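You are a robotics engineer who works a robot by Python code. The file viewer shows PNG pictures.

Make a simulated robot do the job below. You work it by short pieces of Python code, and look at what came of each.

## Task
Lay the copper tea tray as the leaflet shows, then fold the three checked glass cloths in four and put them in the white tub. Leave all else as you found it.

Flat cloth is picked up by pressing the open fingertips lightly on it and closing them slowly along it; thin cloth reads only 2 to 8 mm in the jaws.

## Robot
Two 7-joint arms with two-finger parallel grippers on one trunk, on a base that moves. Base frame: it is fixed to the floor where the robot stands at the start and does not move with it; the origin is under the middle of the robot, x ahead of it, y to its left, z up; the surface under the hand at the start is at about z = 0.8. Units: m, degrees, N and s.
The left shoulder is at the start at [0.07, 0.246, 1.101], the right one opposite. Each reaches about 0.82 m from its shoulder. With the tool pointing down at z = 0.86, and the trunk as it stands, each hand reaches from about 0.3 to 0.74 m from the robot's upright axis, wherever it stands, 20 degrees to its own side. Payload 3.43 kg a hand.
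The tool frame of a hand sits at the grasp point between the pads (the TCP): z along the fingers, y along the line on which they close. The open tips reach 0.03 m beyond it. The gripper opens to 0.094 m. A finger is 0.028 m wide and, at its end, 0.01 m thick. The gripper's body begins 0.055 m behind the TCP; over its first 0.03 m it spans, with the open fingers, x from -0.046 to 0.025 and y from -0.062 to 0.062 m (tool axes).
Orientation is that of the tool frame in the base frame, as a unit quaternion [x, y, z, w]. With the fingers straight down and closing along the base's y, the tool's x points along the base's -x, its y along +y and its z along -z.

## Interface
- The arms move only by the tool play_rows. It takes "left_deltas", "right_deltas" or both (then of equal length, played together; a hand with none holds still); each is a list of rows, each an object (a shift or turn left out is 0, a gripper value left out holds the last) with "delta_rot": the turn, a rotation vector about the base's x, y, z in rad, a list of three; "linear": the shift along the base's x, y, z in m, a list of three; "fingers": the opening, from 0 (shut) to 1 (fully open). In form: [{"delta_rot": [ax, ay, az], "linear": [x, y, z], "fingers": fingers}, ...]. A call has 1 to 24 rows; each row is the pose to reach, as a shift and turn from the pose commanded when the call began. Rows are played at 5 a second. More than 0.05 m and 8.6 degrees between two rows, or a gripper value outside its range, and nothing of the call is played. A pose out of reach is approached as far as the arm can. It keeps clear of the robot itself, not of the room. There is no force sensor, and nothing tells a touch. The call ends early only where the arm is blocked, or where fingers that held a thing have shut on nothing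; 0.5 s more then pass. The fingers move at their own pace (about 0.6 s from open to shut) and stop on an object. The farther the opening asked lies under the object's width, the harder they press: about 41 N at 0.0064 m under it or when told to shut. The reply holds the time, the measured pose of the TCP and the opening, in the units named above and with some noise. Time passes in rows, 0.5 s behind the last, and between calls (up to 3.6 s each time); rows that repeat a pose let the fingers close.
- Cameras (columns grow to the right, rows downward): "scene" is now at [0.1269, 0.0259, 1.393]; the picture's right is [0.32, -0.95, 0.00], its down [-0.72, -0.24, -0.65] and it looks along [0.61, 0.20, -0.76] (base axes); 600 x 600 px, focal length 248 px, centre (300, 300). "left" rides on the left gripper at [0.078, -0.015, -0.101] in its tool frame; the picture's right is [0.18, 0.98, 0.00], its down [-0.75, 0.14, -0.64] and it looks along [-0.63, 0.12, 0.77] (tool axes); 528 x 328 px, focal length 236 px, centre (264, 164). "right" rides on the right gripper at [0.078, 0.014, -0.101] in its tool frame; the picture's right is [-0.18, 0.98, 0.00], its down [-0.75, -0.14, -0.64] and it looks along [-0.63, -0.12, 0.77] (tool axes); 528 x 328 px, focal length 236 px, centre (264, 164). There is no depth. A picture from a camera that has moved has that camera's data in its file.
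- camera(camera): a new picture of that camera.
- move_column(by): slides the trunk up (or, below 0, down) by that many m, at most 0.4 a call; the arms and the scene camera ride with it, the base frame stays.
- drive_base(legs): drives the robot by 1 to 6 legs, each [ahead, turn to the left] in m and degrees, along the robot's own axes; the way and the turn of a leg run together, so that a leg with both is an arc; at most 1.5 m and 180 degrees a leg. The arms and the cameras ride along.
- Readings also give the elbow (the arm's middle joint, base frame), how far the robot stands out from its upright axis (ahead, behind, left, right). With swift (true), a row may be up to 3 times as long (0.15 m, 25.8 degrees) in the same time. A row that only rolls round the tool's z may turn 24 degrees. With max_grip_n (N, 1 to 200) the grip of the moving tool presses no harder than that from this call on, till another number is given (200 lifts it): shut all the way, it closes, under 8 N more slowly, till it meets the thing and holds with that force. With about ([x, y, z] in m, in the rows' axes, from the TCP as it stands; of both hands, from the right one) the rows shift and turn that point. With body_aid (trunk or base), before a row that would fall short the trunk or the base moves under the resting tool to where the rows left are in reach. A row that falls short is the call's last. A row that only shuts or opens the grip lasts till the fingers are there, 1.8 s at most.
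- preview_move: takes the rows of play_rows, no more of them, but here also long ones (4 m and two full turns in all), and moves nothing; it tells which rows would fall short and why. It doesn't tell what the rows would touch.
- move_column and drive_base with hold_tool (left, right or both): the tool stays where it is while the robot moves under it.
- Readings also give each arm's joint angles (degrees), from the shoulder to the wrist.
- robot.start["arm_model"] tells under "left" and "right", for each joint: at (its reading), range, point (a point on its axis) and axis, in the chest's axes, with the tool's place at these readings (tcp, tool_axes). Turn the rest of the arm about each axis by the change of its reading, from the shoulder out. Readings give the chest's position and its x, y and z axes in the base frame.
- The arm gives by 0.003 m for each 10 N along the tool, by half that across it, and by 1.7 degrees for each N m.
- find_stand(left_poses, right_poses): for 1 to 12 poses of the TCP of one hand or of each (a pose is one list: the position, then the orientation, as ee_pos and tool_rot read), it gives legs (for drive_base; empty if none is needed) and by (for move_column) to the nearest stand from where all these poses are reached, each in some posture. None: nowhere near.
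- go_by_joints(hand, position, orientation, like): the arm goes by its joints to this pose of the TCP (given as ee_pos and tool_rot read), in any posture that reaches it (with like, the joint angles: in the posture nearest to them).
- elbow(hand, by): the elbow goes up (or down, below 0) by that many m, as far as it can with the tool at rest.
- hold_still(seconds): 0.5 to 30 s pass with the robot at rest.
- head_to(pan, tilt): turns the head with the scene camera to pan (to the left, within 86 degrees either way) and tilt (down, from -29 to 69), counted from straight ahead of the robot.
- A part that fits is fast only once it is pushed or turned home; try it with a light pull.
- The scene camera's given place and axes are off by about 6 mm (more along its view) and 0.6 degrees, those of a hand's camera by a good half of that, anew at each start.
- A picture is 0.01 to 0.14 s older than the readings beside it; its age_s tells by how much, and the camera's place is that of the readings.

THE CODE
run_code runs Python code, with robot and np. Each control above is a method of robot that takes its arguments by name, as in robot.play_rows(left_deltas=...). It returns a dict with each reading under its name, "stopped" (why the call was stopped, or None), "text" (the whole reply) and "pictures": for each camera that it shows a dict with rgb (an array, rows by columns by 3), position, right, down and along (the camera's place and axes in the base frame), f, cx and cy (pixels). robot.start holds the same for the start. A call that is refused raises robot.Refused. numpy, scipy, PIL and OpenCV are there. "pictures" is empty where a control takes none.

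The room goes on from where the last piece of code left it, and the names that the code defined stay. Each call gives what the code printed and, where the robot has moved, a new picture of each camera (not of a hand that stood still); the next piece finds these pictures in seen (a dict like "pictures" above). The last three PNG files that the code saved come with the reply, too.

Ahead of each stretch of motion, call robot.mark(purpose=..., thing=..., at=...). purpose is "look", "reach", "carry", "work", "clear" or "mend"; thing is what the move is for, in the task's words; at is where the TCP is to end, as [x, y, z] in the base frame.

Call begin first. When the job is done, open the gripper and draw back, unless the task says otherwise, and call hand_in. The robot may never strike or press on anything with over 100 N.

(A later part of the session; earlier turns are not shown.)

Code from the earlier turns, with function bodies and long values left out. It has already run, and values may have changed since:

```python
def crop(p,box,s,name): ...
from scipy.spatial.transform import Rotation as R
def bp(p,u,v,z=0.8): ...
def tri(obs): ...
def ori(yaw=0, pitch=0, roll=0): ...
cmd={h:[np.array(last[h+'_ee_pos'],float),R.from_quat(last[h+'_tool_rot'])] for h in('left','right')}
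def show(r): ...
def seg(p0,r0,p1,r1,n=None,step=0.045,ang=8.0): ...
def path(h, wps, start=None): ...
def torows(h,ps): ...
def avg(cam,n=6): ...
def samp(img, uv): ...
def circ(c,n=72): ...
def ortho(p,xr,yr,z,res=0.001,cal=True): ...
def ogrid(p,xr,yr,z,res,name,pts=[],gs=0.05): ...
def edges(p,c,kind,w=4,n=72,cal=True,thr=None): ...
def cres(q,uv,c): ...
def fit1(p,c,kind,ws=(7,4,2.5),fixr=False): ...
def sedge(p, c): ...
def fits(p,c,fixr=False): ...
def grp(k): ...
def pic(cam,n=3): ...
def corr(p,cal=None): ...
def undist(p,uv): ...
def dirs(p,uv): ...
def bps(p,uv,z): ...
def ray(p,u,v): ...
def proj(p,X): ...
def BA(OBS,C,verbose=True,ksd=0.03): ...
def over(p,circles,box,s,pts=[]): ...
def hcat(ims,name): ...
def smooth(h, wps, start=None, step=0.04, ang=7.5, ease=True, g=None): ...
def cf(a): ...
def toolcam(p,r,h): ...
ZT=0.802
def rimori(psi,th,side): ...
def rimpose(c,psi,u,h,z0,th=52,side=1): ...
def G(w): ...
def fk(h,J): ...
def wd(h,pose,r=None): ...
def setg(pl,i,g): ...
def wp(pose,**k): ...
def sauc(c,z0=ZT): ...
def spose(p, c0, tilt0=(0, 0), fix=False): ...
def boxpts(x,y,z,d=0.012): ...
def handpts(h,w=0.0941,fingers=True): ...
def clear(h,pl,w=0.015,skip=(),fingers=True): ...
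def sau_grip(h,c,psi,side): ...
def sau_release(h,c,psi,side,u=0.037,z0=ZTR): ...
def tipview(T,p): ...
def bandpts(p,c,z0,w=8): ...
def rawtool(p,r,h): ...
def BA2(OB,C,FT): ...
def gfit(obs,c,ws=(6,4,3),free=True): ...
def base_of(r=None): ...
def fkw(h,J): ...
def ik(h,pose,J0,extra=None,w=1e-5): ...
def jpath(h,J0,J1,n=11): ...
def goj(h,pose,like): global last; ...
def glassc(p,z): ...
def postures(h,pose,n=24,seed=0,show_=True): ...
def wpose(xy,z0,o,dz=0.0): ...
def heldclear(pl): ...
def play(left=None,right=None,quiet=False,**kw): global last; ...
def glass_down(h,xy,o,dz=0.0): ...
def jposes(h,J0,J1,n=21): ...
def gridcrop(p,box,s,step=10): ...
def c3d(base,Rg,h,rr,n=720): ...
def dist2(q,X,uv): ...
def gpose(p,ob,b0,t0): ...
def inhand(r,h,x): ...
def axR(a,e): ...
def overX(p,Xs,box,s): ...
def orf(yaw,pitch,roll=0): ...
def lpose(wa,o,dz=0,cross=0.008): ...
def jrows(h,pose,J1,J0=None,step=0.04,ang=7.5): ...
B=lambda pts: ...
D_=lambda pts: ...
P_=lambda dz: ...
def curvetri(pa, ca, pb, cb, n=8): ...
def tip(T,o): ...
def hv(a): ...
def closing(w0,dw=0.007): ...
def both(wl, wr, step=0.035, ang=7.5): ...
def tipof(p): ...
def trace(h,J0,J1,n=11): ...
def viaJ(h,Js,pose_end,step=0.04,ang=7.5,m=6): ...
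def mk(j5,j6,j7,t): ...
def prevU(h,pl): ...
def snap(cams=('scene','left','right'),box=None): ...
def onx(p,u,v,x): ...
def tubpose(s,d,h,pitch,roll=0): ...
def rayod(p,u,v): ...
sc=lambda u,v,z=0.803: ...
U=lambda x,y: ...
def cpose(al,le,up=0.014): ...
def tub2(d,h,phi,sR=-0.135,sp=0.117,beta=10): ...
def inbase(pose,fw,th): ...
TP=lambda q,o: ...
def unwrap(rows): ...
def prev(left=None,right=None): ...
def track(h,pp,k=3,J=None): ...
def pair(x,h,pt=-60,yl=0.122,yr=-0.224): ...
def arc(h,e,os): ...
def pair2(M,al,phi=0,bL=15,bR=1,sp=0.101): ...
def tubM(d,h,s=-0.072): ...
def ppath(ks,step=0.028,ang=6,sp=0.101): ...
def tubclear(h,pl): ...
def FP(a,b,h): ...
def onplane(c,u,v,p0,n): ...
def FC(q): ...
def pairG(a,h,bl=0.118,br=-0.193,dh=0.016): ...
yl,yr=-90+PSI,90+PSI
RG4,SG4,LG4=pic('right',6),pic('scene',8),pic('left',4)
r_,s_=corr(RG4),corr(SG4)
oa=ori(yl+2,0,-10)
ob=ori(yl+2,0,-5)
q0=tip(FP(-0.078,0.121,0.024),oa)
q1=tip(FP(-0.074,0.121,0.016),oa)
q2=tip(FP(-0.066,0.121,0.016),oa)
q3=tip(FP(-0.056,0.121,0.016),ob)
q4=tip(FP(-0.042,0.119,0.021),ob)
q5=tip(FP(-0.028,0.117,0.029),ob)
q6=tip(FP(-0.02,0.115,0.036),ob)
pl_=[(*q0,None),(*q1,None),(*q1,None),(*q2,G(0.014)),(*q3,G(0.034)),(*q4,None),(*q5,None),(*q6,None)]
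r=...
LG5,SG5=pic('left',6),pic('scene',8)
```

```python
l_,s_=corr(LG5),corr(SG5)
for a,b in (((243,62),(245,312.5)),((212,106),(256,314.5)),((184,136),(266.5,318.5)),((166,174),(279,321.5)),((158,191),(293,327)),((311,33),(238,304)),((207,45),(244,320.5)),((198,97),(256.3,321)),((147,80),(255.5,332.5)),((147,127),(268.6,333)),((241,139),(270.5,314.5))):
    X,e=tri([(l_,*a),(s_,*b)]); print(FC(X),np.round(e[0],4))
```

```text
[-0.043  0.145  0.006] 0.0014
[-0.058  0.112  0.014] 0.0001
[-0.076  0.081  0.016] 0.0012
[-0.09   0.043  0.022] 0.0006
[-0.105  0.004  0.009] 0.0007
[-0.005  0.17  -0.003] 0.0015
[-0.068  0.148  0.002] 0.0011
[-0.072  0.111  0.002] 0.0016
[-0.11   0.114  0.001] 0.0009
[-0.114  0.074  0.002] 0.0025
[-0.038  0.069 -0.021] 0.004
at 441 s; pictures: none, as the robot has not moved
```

```python
oP=ori(yl,18,0); oS=ori(yr,0,0)
pin=tip(FP(-0.092,0.148,0.0038),oP)
pl_=smooth('left',[tip(FP(-0.07,0.14,0.04),ori(yl,12,-2)),tip(FP(-0.092,0.148,0.025),oP),pin],step=0.022,ang=6)
pr_=smooth('right',[tip(FP(-0.10,0.0,0.05),oS),tip(FP(-0.11,0.045,0.035),oS),tip(FP(-0.11,0.048,0.0055),oS)],step=0.032)
st=smooth('right',[tip(FP(-0.078,0.035,0.0055),oS),tip(FP(-0.058,-0.01,0.0055),oS),tip(FP(-0.055,-0.20,0.0055),oS),tip(FP(-0.052,-0.232,0.012),oS)],start=pr_[-1][:2],step=0.02)
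print(len(pl_),len(pr_),len(st))
r=prev(left=pl_,right=pr_+st); print(tubclear('left',pl_)); clear('left',pl_); track('left',pl_,3); track('right',pr_+st,5)
```

```text
6 10 17
every row is in reach
0.052
left clear {} wd 0.442 0.517 n 6
left 0 [ 89.  23.  69.  80. -58. -81. -14.] 0.0 [0.59 0.27 1.18]
left 3 [ 86.  43.  70. 101. -68. -66. -20.] 0.0 [0.57 0.36 1.17]
left 5 [ 83.  44.  70. 101. -72. -61. -23.] 0.0 [0.56 0.37 1.15]
right 0 [ 94.  42.  63.  93.  75.  87. 113.] 0.0 [ 0.41 -0.47  1.19]
right 5 [ 92.  26.  68.  99.  66.  82. 141.] 0.0 [ 0.46 -0.41  1.19]
right 10 [ 86.  13.  68.  88.  64.  79. 147.] 0.0 [ 0.48 -0.35  1.16]
right 15 [ 87.  24.  67.  89.  65.  78. 137.] 0.0 [ 0.46 -0.4   1.17]
right 20 [ 90.  39.  64.  97.  65.  75. 131.] 0.0 [ 0.42 -0.46  1.18]
right 25 [ 93.  53.  61. 100.  66.  74. 119.] 0.0 [ 0.36 -0.5   1.19]
right 26 [ 93.  54.  61. 100.  66.  74. 118.] 0.0 [ 0.36 -0.5   1.19]
at 441 s; pictures: scene
```

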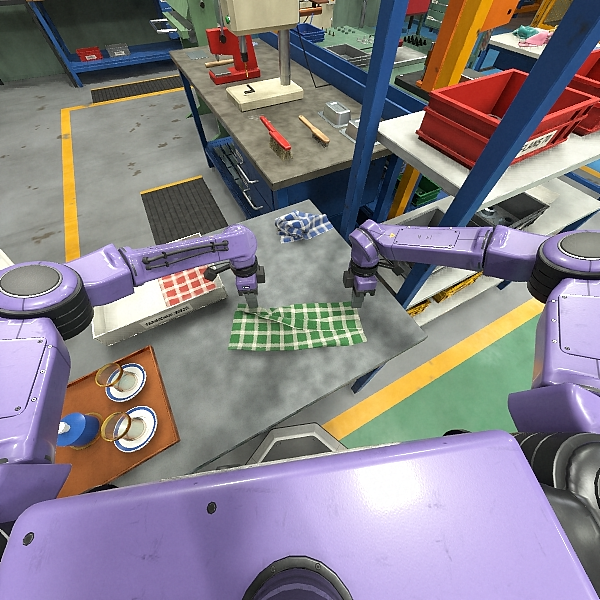

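```python
robot.mark(purpose='mend',thing='green checked glass cloth',at=[float(x) for x in st[-1][0]])
r=play(left=pl_,right=pr_+st[:9])
P=snap(box=(180,250,420,400)); print(FC(TP(*cmd['right'])))
```

```text
t 445.6 stopped None
  left [0.6737, 0.0297, 0.8351] err [-0.0001 -0.0002  0.0008] 0.3deg w 0.0336 J [82.2, 43.4, 69.9, 100.1, -72.3, -60.6, -23.1] el [0.561, 0.364, 1.156]
  right [0.6476, -0.22, 0.8378] err [-0.0001  0.0004  0.0003] 0.2deg w 0.0 J [88.0, 33.3, 64.9, 94.2, 65.0, 75.3, 133.9] el [0.436, -0.435, 1.176]
[-0.057 -0.092  0.006]
at 446 s; pictures: scene, right, left, s.png, l.png, r.png
```

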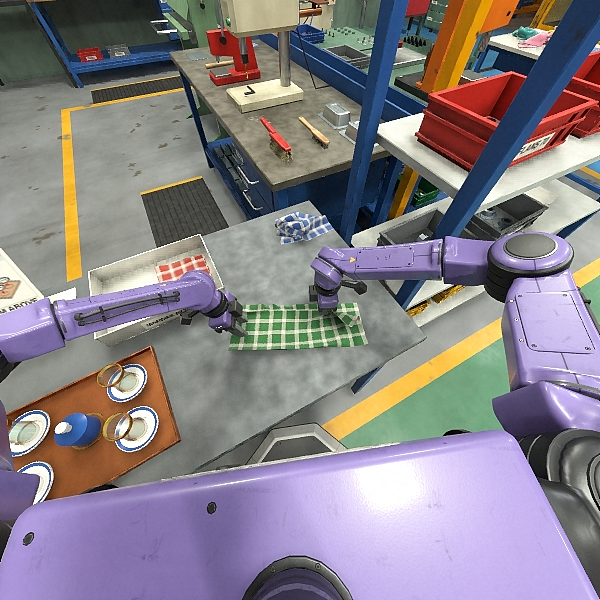

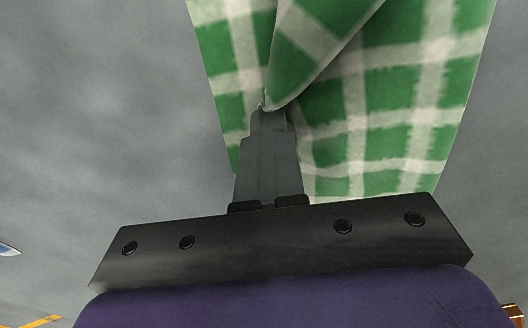

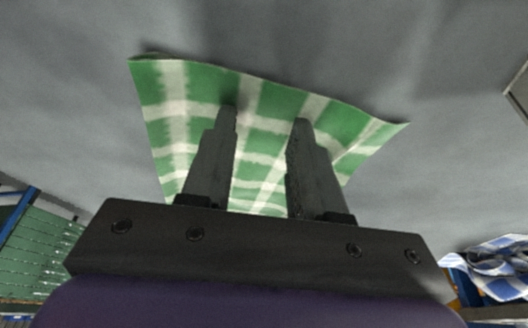

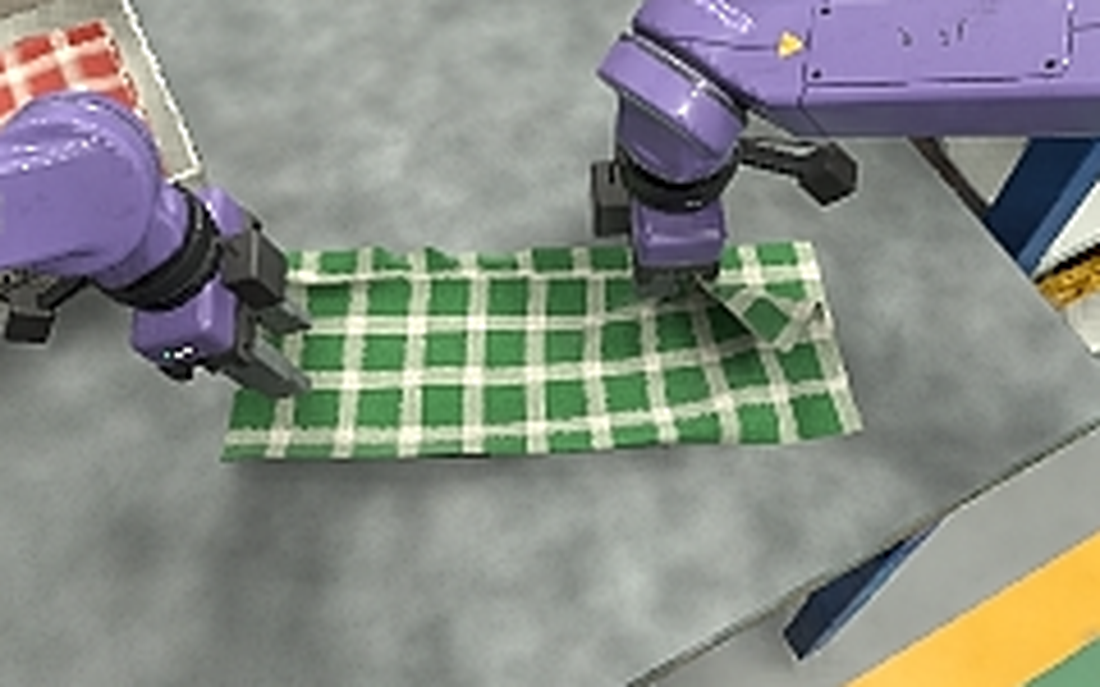

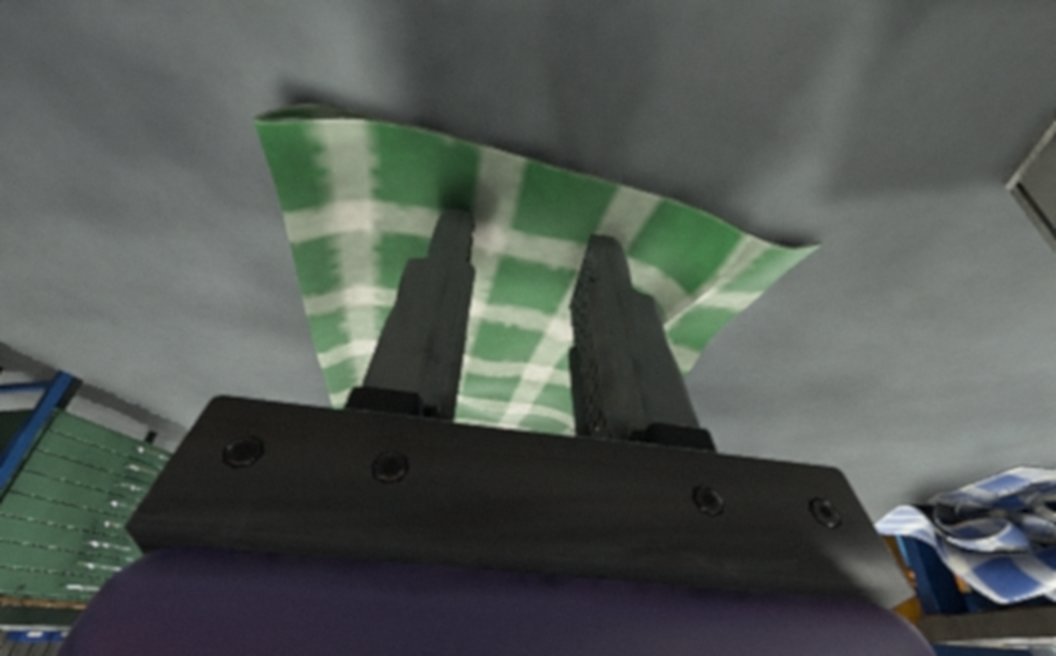

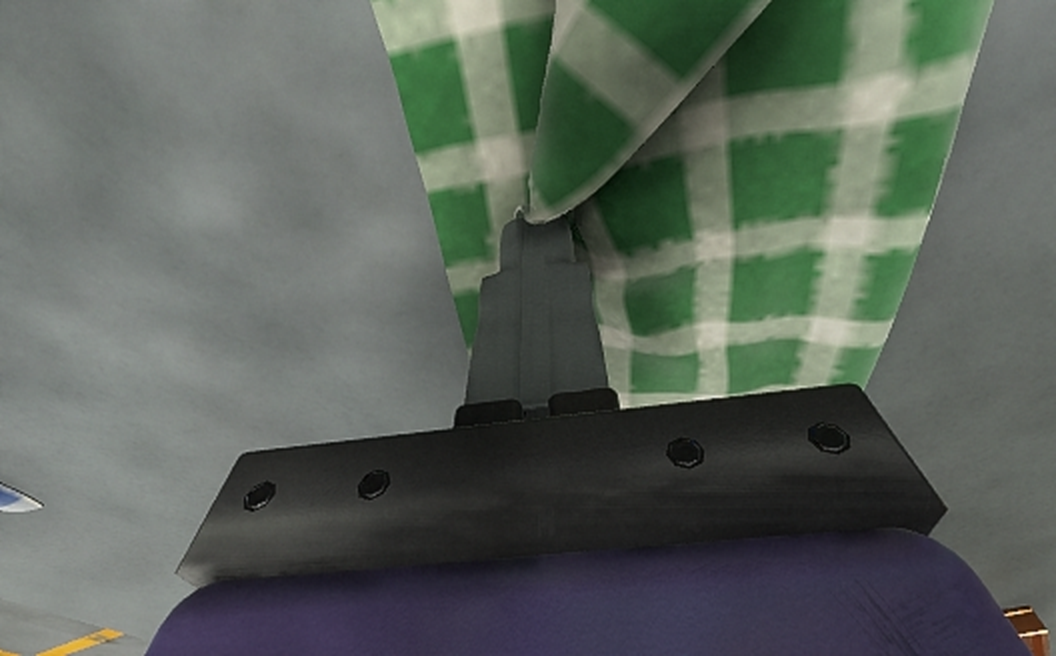

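```python
st2=smooth('right',[tip(FP(-0.053,-0.15,0.0055),oS),tip(FP(-0.04,-0.195,0.006),oS),tip(FP(-0.02,-0.222,0.016),oS),tip(FP(-0.015,-0.225,0.035),oS)],step=0.018)
robot.mark(purpose='mend',thing='green checked glass cloth',at=[float(x) for x in st2[-1][0]])
r=play(right=st2)
P=snap(box=(180,250,420,400))
```

```text
t 448.4 stopped None
  left [0.6737, 0.0297, 0.8351] err [-0.0001 -0.0002  0.0008] 0.3deg w 0.0336 J [82.2, 43.4, 69.9, 100.1, -72.3, -60.6, -23.1] el [0.561, 0.363, 1.156]
  right [0.6559, -0.3595, 0.8673] err [-0.0001  0.0002  0.0003] 0.2deg w 0.0 J [93.7, 48.8, 62.3, 91.6, 70.4, 76.8, 113.0] el [0.38, -0.489, 1.197]
at 448 s; pictures: scene, right, s.png, l.png, r.png
```

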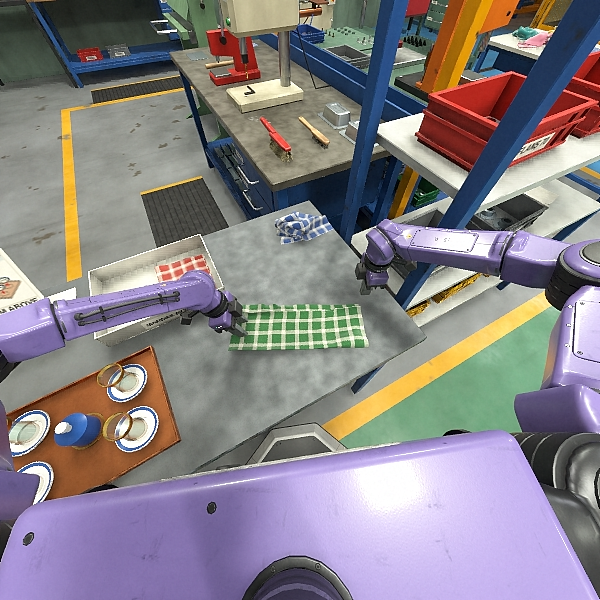

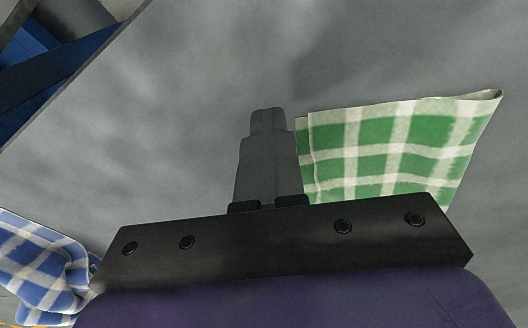

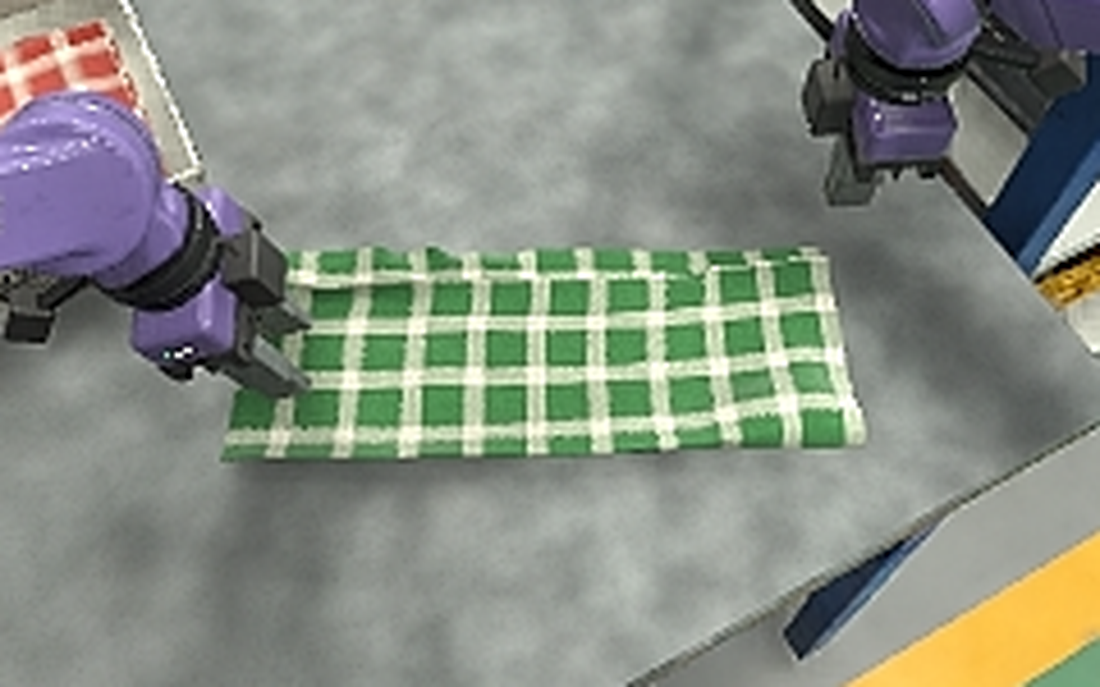

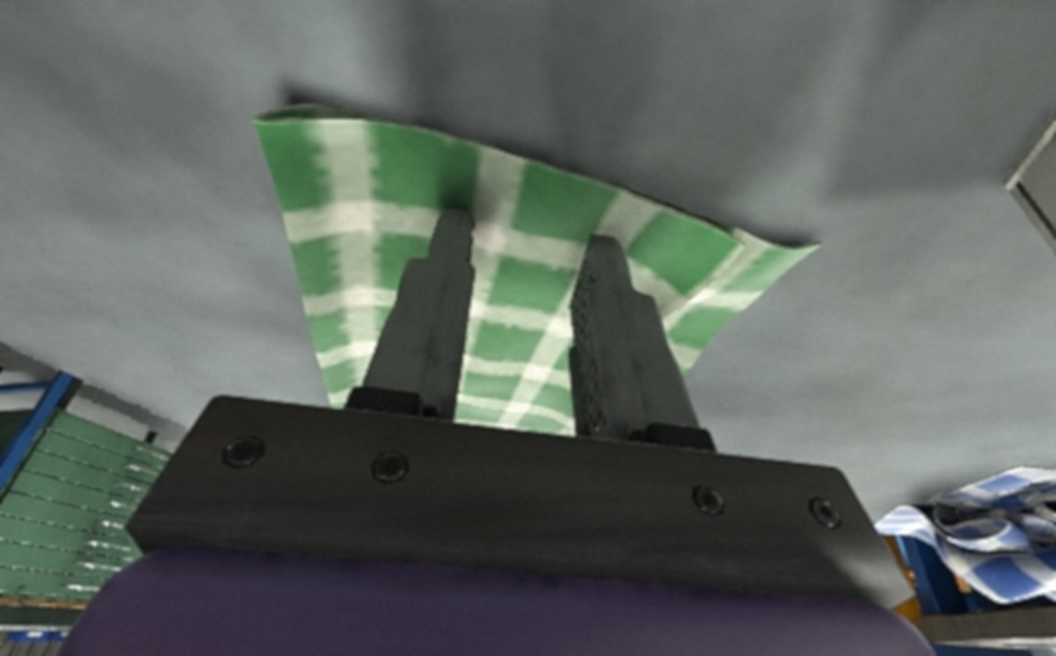

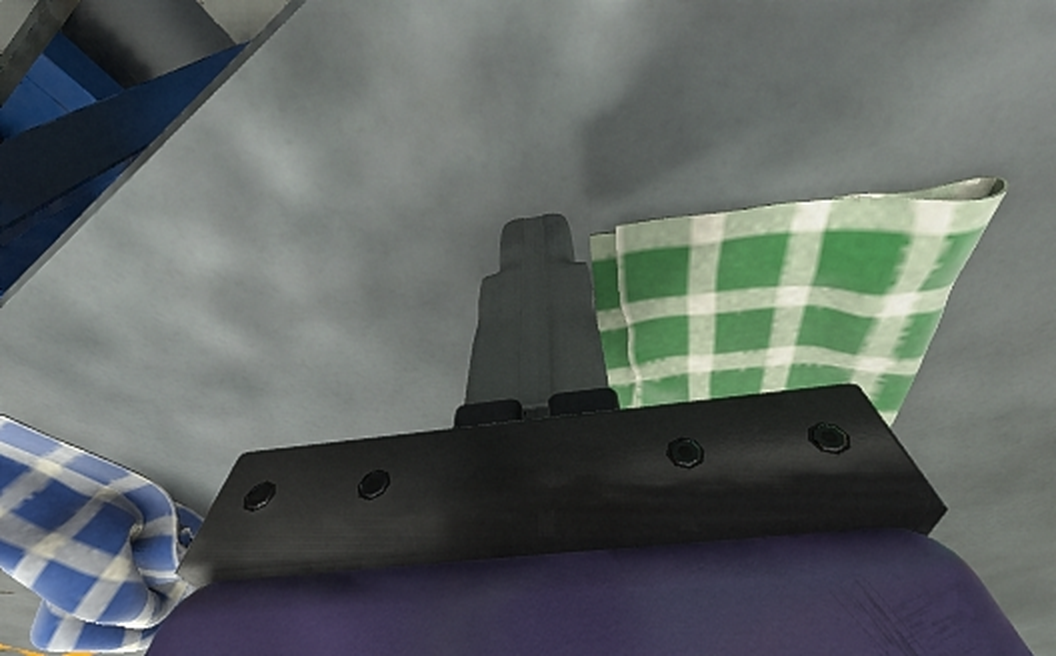

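```python
RB10=P['right']
l_,r_,s_=corr(P['left']),corr(P['right']),corr(P['scene'])
cs=dict(farL=bp(l_,410,122.5,0.803),upL=bp(l_,372,122,0.805),crL=bp(l_,128,59,0.808),farR=bp(r_,295,117.5,0.803),upR=bp(r_,308,113,0.804),crR=bp(r_,503,92,0.808))
for k_,v_ in cs.items(): print(k_,v_.round(3),FC(v_))
for nm,(u,v) in dict(crM=(540,457),farM=(540,251),upM=(540,272),crL=(222,460),crR=(865,443),farR=(822,248)).items(): print(nm,FC(bp(s_,180+u/4.583,250+v/4.583,0.805)))
ogrid(pic('scene',6),(0.48,0.76),(-0.36,0.1),0.805,0.0004,'c.png',gs=0.02)
```

```text
farL [0.761 0.024 0.803] [-0.006  0.173  0.001]
upL [0.738 0.027 0.805] [-0.029  0.17   0.003]
crL [0.612 0.074 0.808] [-0.162  0.185  0.006]
farR [ 0.641 -0.341  0.803] [-0.034 -0.21   0.001]
upR [ 0.631 -0.341  0.804] [-0.044 -0.213  0.002]
crR [ 0.5   -0.302  0.808] [-0.18  -0.207  0.006]
crM [-0.172 -0.005  0.003]
farM [-0.025 -0.016  0.003]
upM [-0.041 -0.015  0.003]
crL [-0.158  0.19   0.003]
crR [-0.18  -0.207  0.003]
farR [-0.038 -0.209  0.003]
at 448 s; pictures: c.png
```

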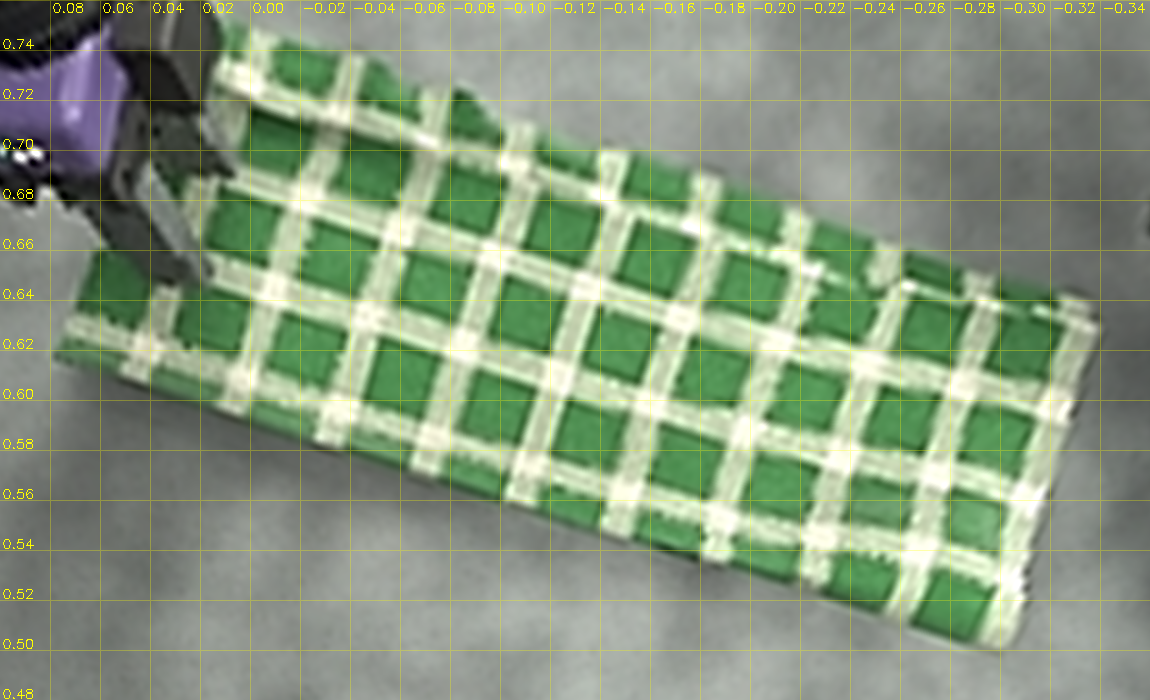

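```python
ALG=162.7; MG=FP(-0.1055,-0.0139,0); SPG=0.099
gl,gr=pair2(MG,ALG,0,16,1,SPG); gl=(gl[0]+[0,0,0.0019],gl[1]); gr=(gr[0]+[0,0,-0.0011],gr[1])
pL,oL_=cmd['left']; pR,oR_=cmd['right']
up=np.array([0,0,1.0])
l1=smooth('left',[(pL+0.04*up,oL_),tip(FP(-0.15,0.08,0.08),ori(-58,17)),(gl[0]+0.05*up,gl[1]),gl],step=0.03,ang=7.5,g=G(0.048))
l1=[(q,o,(G(0.034) if i<2 else g)) for i,(q,o,g) in enumerate(l1)]
r1=smooth('right',[tip(FP(-0.03,-0.14,0.08),ori(118,0)),(gr[0]+0.05*up,gr[1]),gr],step=0.03,ang=7.0,g=G(0.048))
print(len(l1),len(r1))
r=prev(left=l1,right=r1); clear('left',l1); print(tubclear('left',l1)); track('left',l1,4); track('right',r1,4)
```

```text
16 15
every row is in reach
left clear {} wd 0.351 0.44 n 16
0.0651
left 0 [ 84.  45.  71. 102. -70. -62. -22.] 0.0 [0.56 0.37 1.17]
left 4 [ 91.  44.  68. 116. -84. -62.  22.] 0.0 [0.56 0.37 1.19]
left 8 [ 94.  34.  67. 122. -94. -71.  75.] 0.0 [0.58 0.32 1.2 ]
left 12 [ 93.  13.  66. 111. -91. -80. 117.] 0.0 [0.6  0.22 1.2 ]
left 15 [ 86.   8.  63. 104. -96. -78. 123.] 0.0 [0.59 0.19 1.17]
right 0 [ 94.  48.  62.  92.  70.  77. 109.] 0.0 [ 0.38 -0.49  1.2 ]
right 4 [99. 42. 62. 96. 72. 80. 88.] 0.0 [ 0.4  -0.47  1.22]
right 8 [98. 32. 63. 94. 73. 79. 69.] 0.0 [ 0.44 -0.43  1.22]
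right 12 [94. 20. 63. 88. 74. 76. 50.] 0.0 [ 0.47 -0.38  1.2 ]
right 14 [89. 18. 62. 84. 73. 73. 51.] 0.0 [ 0.48 -0.37  1.18]
at 448 s; pictures: scene
```

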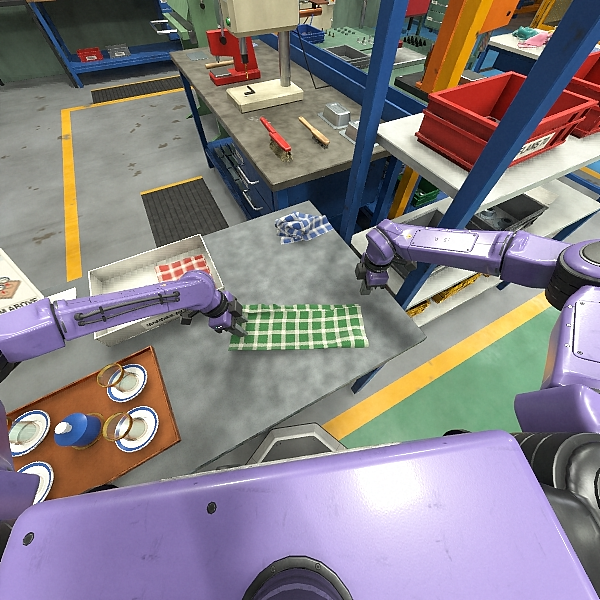

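```python
from scipy.spatial import cKDTree
def hgap(l,r,w=0.048):
    n=max(len(l),len(r)); out=[]
    for i in range(n):
        a=l[min(i,len(l)-1)]; b=r[min(i,len(r)-1)]
        A_=a[0]+a[1].apply(handpts('left',w,True)); B_=b[0]+b[1].apply(handpts('right',w,True))
        out.append(round(cKDTree(A_).query(B_)[0].min(),3))
    return out
g=hgap(l1,r1); print(g)
if min(g)>=g[-1]-0.004:
    robot.mark(purpose='reach',thing='green checked glass cloth',at=[float(x) for x in gr[0]])
    r=play(left=l1,right=r1)
    P=snap(box=(180,250,420,400))
```

```text
[np.float64(0.3), np.float64(0.28), np.float64(0.257), np.float64(0.236), np.float64(0.213), np.float64(0.19), np.float64(0.165), np.float64(0.138), np.float64(0.107), np.float64(0.079), np.float64(0.055), np.float64(0.037), np.float64(0.031), np.float64(0.035), np.float64(0.034), np.float64(0.034)]
t 452.6 stopped None
  left [0.5636, -0.1156, 0.8343] err [-0.0005  0.0002  0.0016] 0.2deg w 0.0476 J [88.4, 7.3, 61.7, 104.5, -95.5, -76.9, 123.1] el [0.592, 0.186, 1.173]
  right [0.6671, -0.1475, 0.8327] err [0.0001 0.0003 0.0018] 0.2deg w 0.0476 J [89.8, 18.4, 61.7, 84.7, 73.2, 73.1, 51.2] el [0.476, -0.372, 1.18]
at 453 s; pictures: scene, right, left, s.png, l.png, r.png
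```

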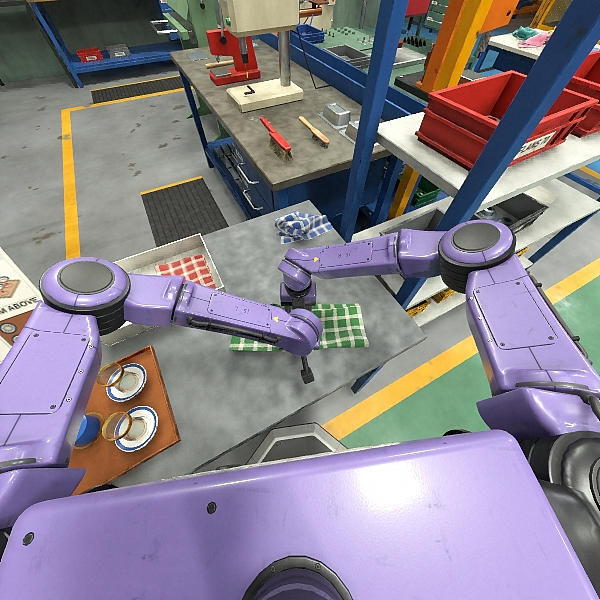

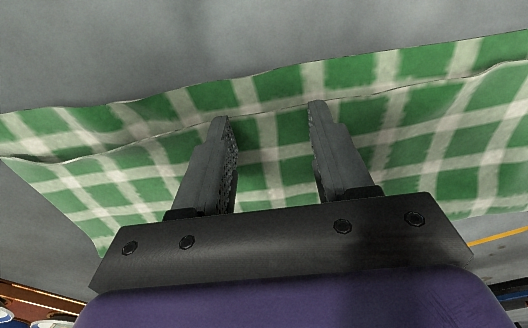

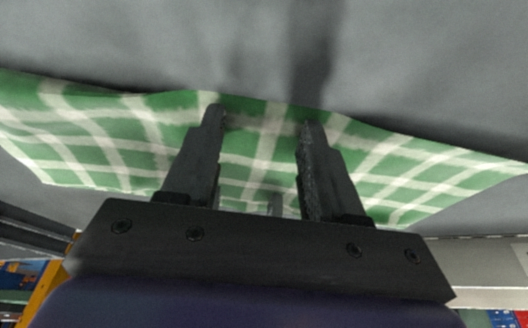

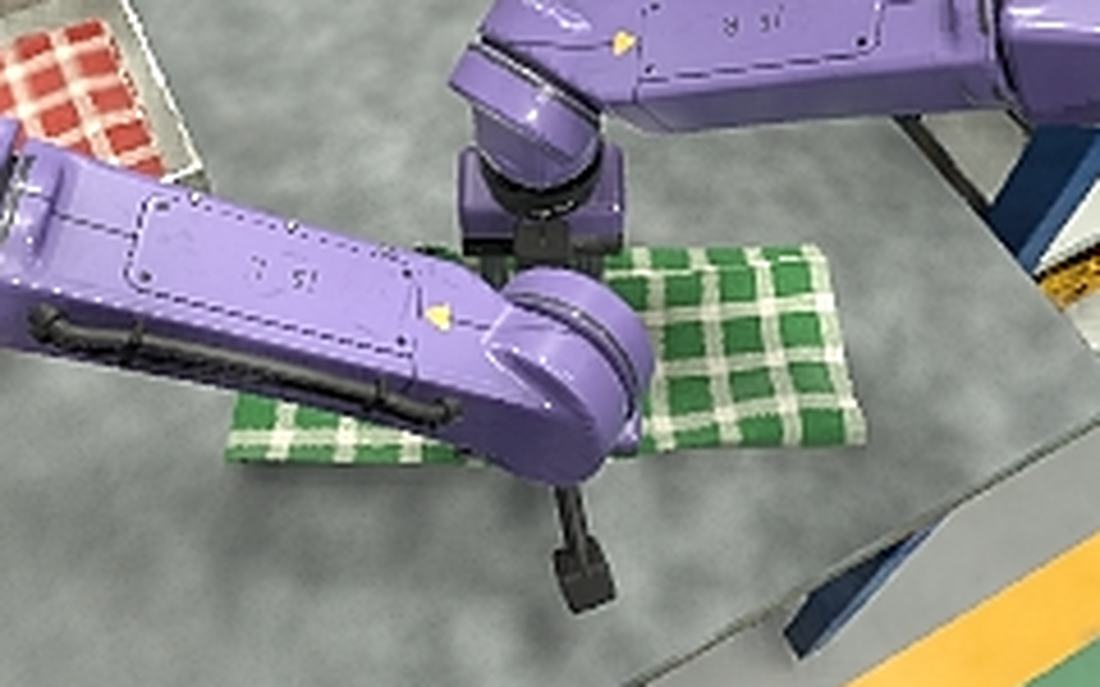

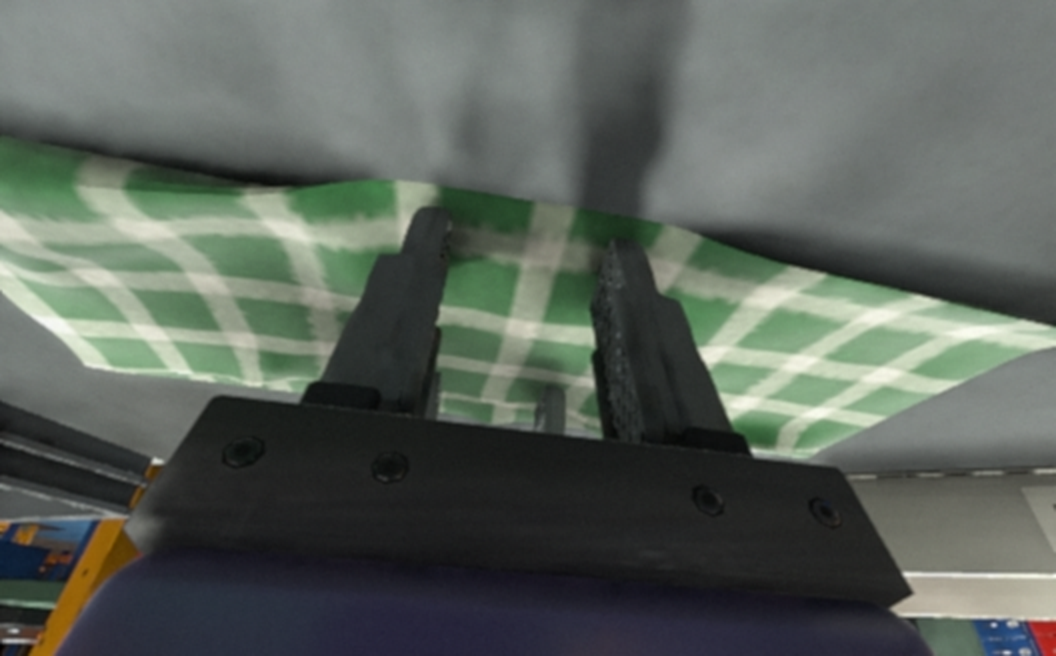

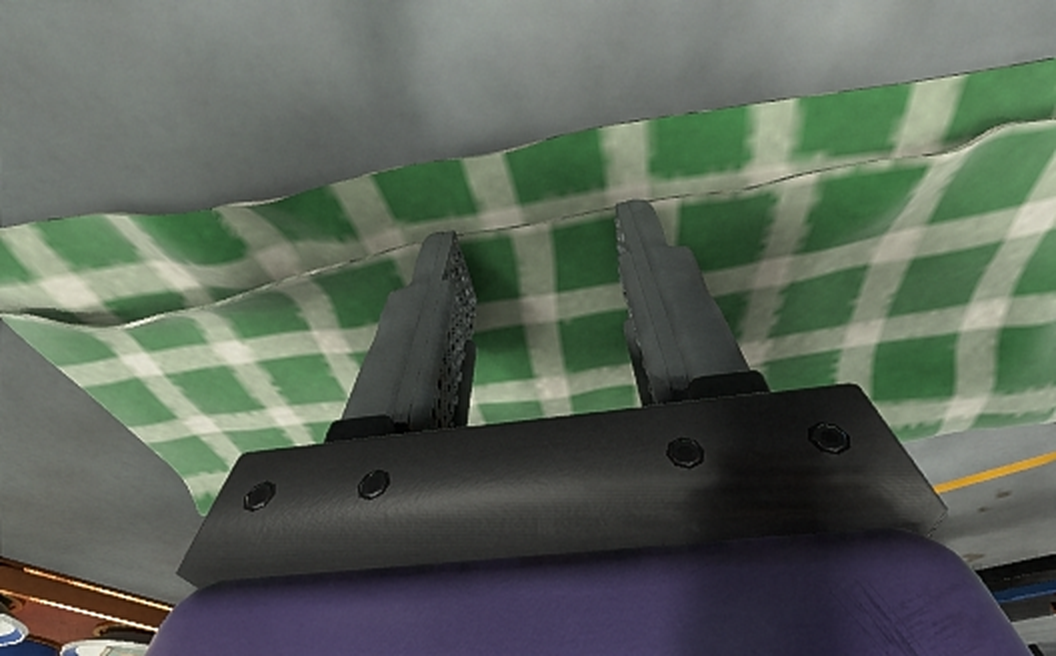

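```python
r=play(left=path('left',closing(0.048)),right=path('right',closing(0.048)))
w=(r['left_gripper_width'],r['right_gripper_width'])
if all(0.0035<x<0.0068 for x in w):
    pl_,pr_=both([(gl[0]+0.08*up,gl[1])],[(gr[0]+0.08*up,gr[1])],step=0.025)
    robot.mark(purpose='work',thing='green checked glass cloth',at=[float(x) for x in gr[0]+0.08*up])
    r=play(left=pl_,right=pr_)
P=snap(box=(180,250,420,400))
```

```text
t 460.3 stopped None
  left [0.5633, -0.1159, 0.8343] err [-0.0008 -0.0001  0.0016] 0.2deg w 0.0034 J [88.6, 7.0, 61.6, 104.3, -95.0, -76.9, 123.1] el [0.592, 0.185, 1.174]
  right [0.6664, -0.1473, 0.8328] err [-0.0006  0.0005  0.0019] 0.5deg w 0.0042 J [89.8, 18.8, 61.7, 85.2, 73.0, 72.7, 51.2] el [0.475, -0.373, 1.18]
at 460 s; pictures: scene, right, left, s.png, l.png, r.png
```

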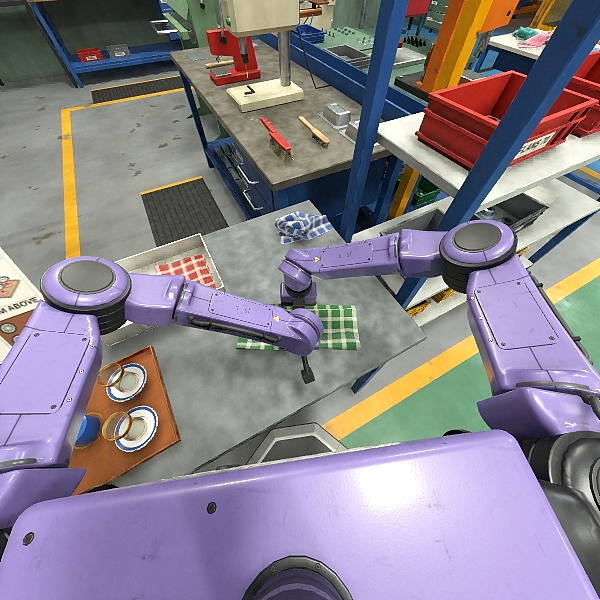

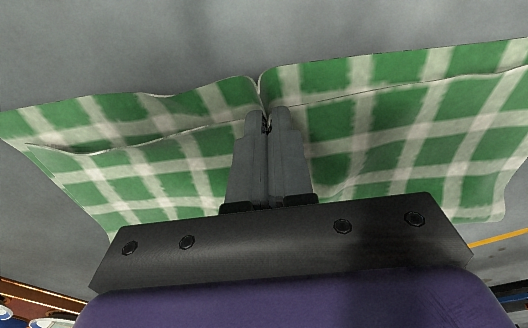

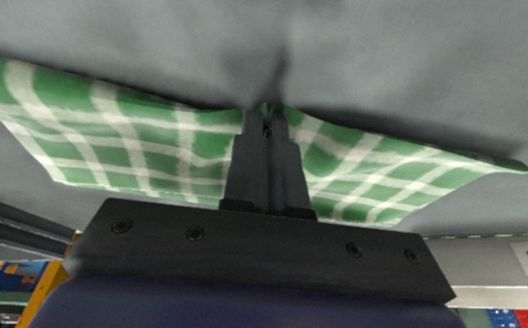

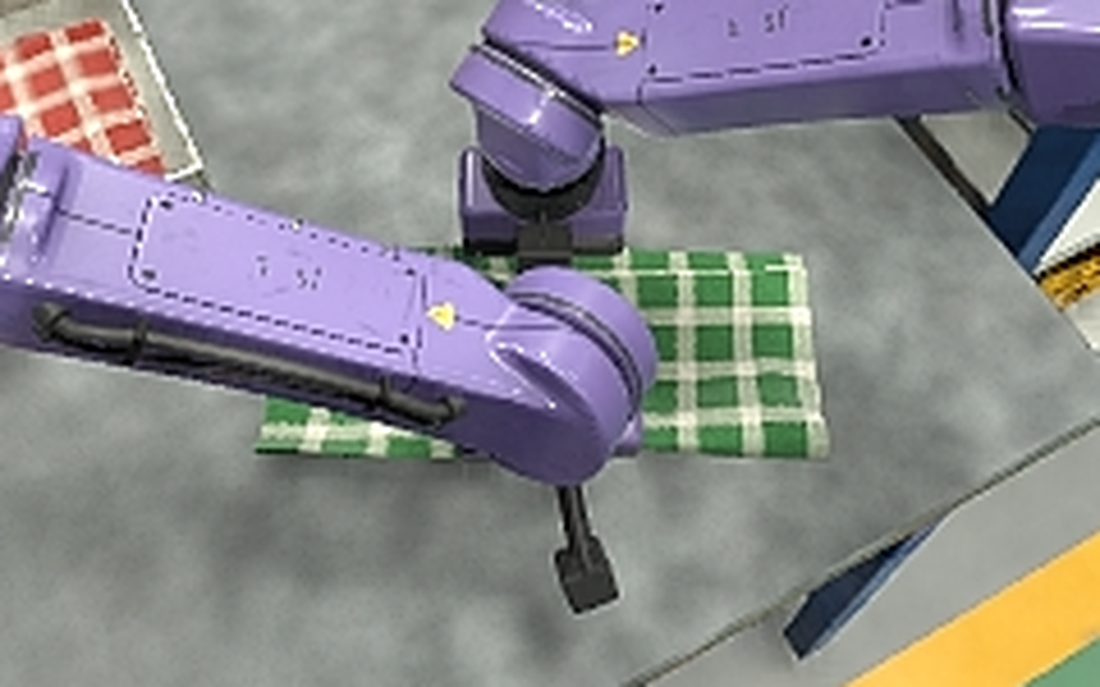

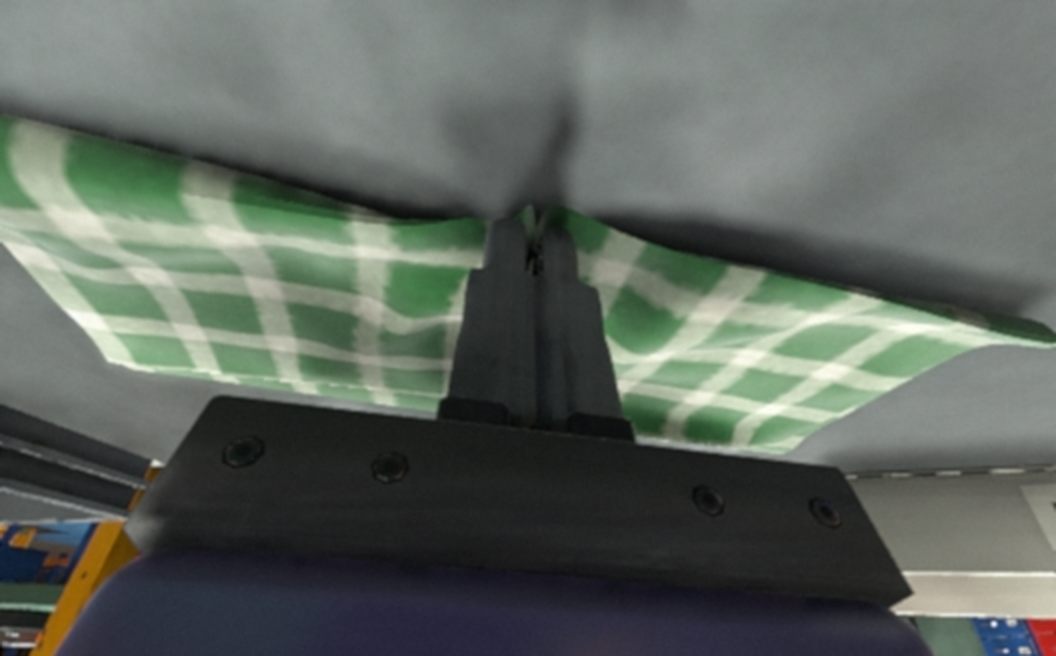

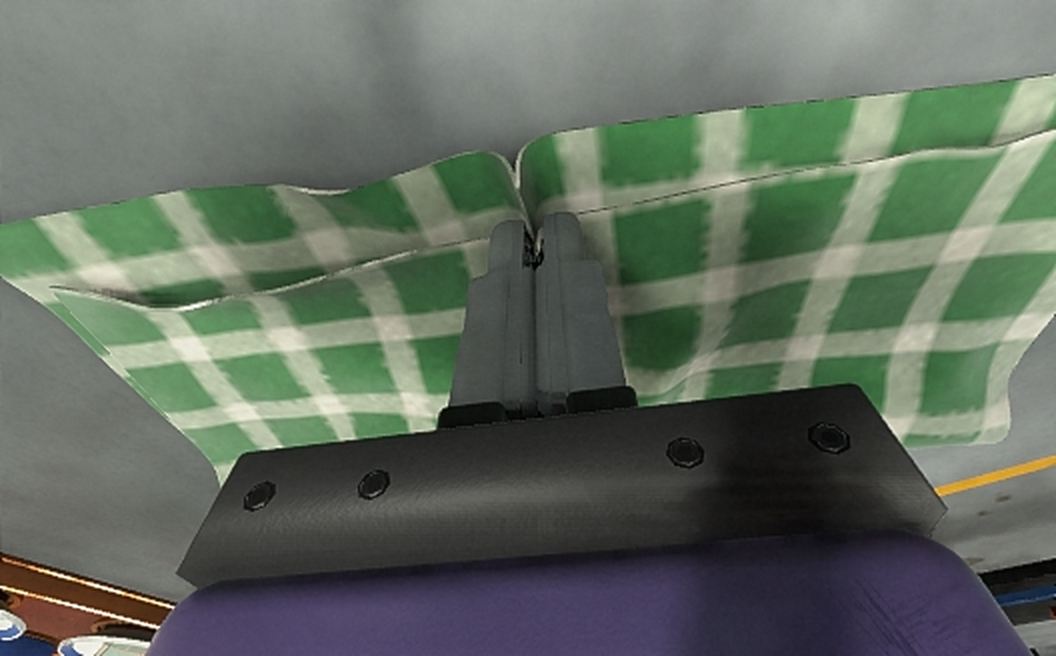

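```python
M0=(TP(*cmd['left'])+TP(*cmd['right']))/2
b0=np.array([0.1913,0.0058,0]); Me=b0+R.from_euler('z',-23.1,degrees=True).apply(tubM(-0.17,0.27)-b0); print(M0,Me)
ks=[(M0,ALG,0,16,1),([M0[0],M0[1],ZT+0.19],ALG-1,0,16,1),([0.635,-0.122,ZT+0.238],141,0,15.5,2),([0.685,-0.105,ZT+0.262],108,10,13.5,4.5),(Me,76.2,30,10.5,7.5)]
pl_,pr_=ppath(ks,sp=SPG); print(len(pl_),pl_[0][0]-cmd['left'][0],pr_[0][0]-cmd['right'][0])
r=prev(left=pl_,right=pr_); JL=track('left',pl_,5); JR=track('right',pr_,5); print(min(hgap(pl_,pr_,0.004)))
if 'every row' in r['text']:
    robot.mark(purpose='carry',thing='green checked glass cloth',at=[float(x) for x in pr_[-1][0]])
    r=play(left=pl_[:4],right=pr_[:4]); mid=r['pictures']
    if not r.get('bad') and r['left_gripper_width']>0.003 and r['right_gripper_width']>0.0036:
        r=play(left=pl_[4:],right=pr_[4:])
    P=snap(box=(160,160,400,380))
```

```text
[ 0.6193 -0.133   0.8024] [ 0.7494 -0.0815  1.072 ]
24 [0.     0.0001 0.0174] [-0.     -0.0001  0.0204]
every row is in reach
left 0 [ 90.   8.  63. 106. -93. -78. 123.] 0.0 [0.59 0.19 1.18]
left 5 [105.  13.  74. 114. -72. -87. 120.] 0.0 [0.59 0.21 1.26]
left 10 [107.  26.  84. 116. -61. -93.  90.] 0.0 [0.58 0.28 1.27]
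left 15 [103.  32.  90. 110. -60. -99.  53.] 0.0 [0.58 0.31 1.25]
left 20 [ 97.  37.  95. 108. -73. -97.  18.] 0.0 [0.58 0.33 1.23]
left 23 [ 92.  41.  98. 108. -81. -90.  -0.] 0.0 [0.57 0.35 1.21]
right 0 [92. 19. 62. 87. 74. 75. 51.] 0.0 [ 0.47 -0.38  1.19]
right 5 [107.  24.  67.  94.  80.  88.  46.] 0.0 [ 0.46 -0.39  1.26]
right 10 [114.  25.  71.  90.  84.  97.  59.] 0.0 [ 0.44 -0.39  1.3 ]
right 15 [113.  29.  75.  92.  83.  91.  89.] 0.0 [ 0.43 -0.41  1.29]
right 20 [112.  31.  77. 101.  69.  81. 127.] 0.0 [ 0.43 -0.42  1.29]
right 23 [113.  28.  75. 103.  58.  80. 146.] 0.0 [ 0.44 -0.41  1.3 ]
0.034
t 461.8 stopped None
  left [0.5647, -0.1155, 0.931] err [ 0.0004 -0.0002  0.0001] 0.4deg w 0.0034 J [98.8, 11.1, 69.3, 111.7, -81.2, -84.0, 122.1] el [0.593, 0.204, 1.232]
  right [0.6664, -0.1486, 0.9319] err [-0.0005 -0.0003 -0.0002] 0.4deg w 0.0042 J [100.6, 22.8, 65.2, 92.7, 76.7, 82.1, 48.7] el [0.464, -0.39, 1.236]
t 466.9 stopped None
  left [0.7483, -0.0247, 1.0977] err [ 0.0001 -0.0001  0.0002] 0.2deg w 0.0034 J [89.9, 40.6, 99.4, 108.0, -82.3, -91.2, 0.0] el [0.572, 0.349, 1.207]
  right [0.7227, -0.1299, 1.0979] err [ 0.0005 -0.0001  0.0001] 0.2deg w 0.0039 J [113.2, 27.5, 74.4, 103.3, 58.0, 79.5, 147.4] el [0.437, -0.407, 1.302]
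at 468 s; pictures: scene, right, left, s.png, l.png, r.png
```

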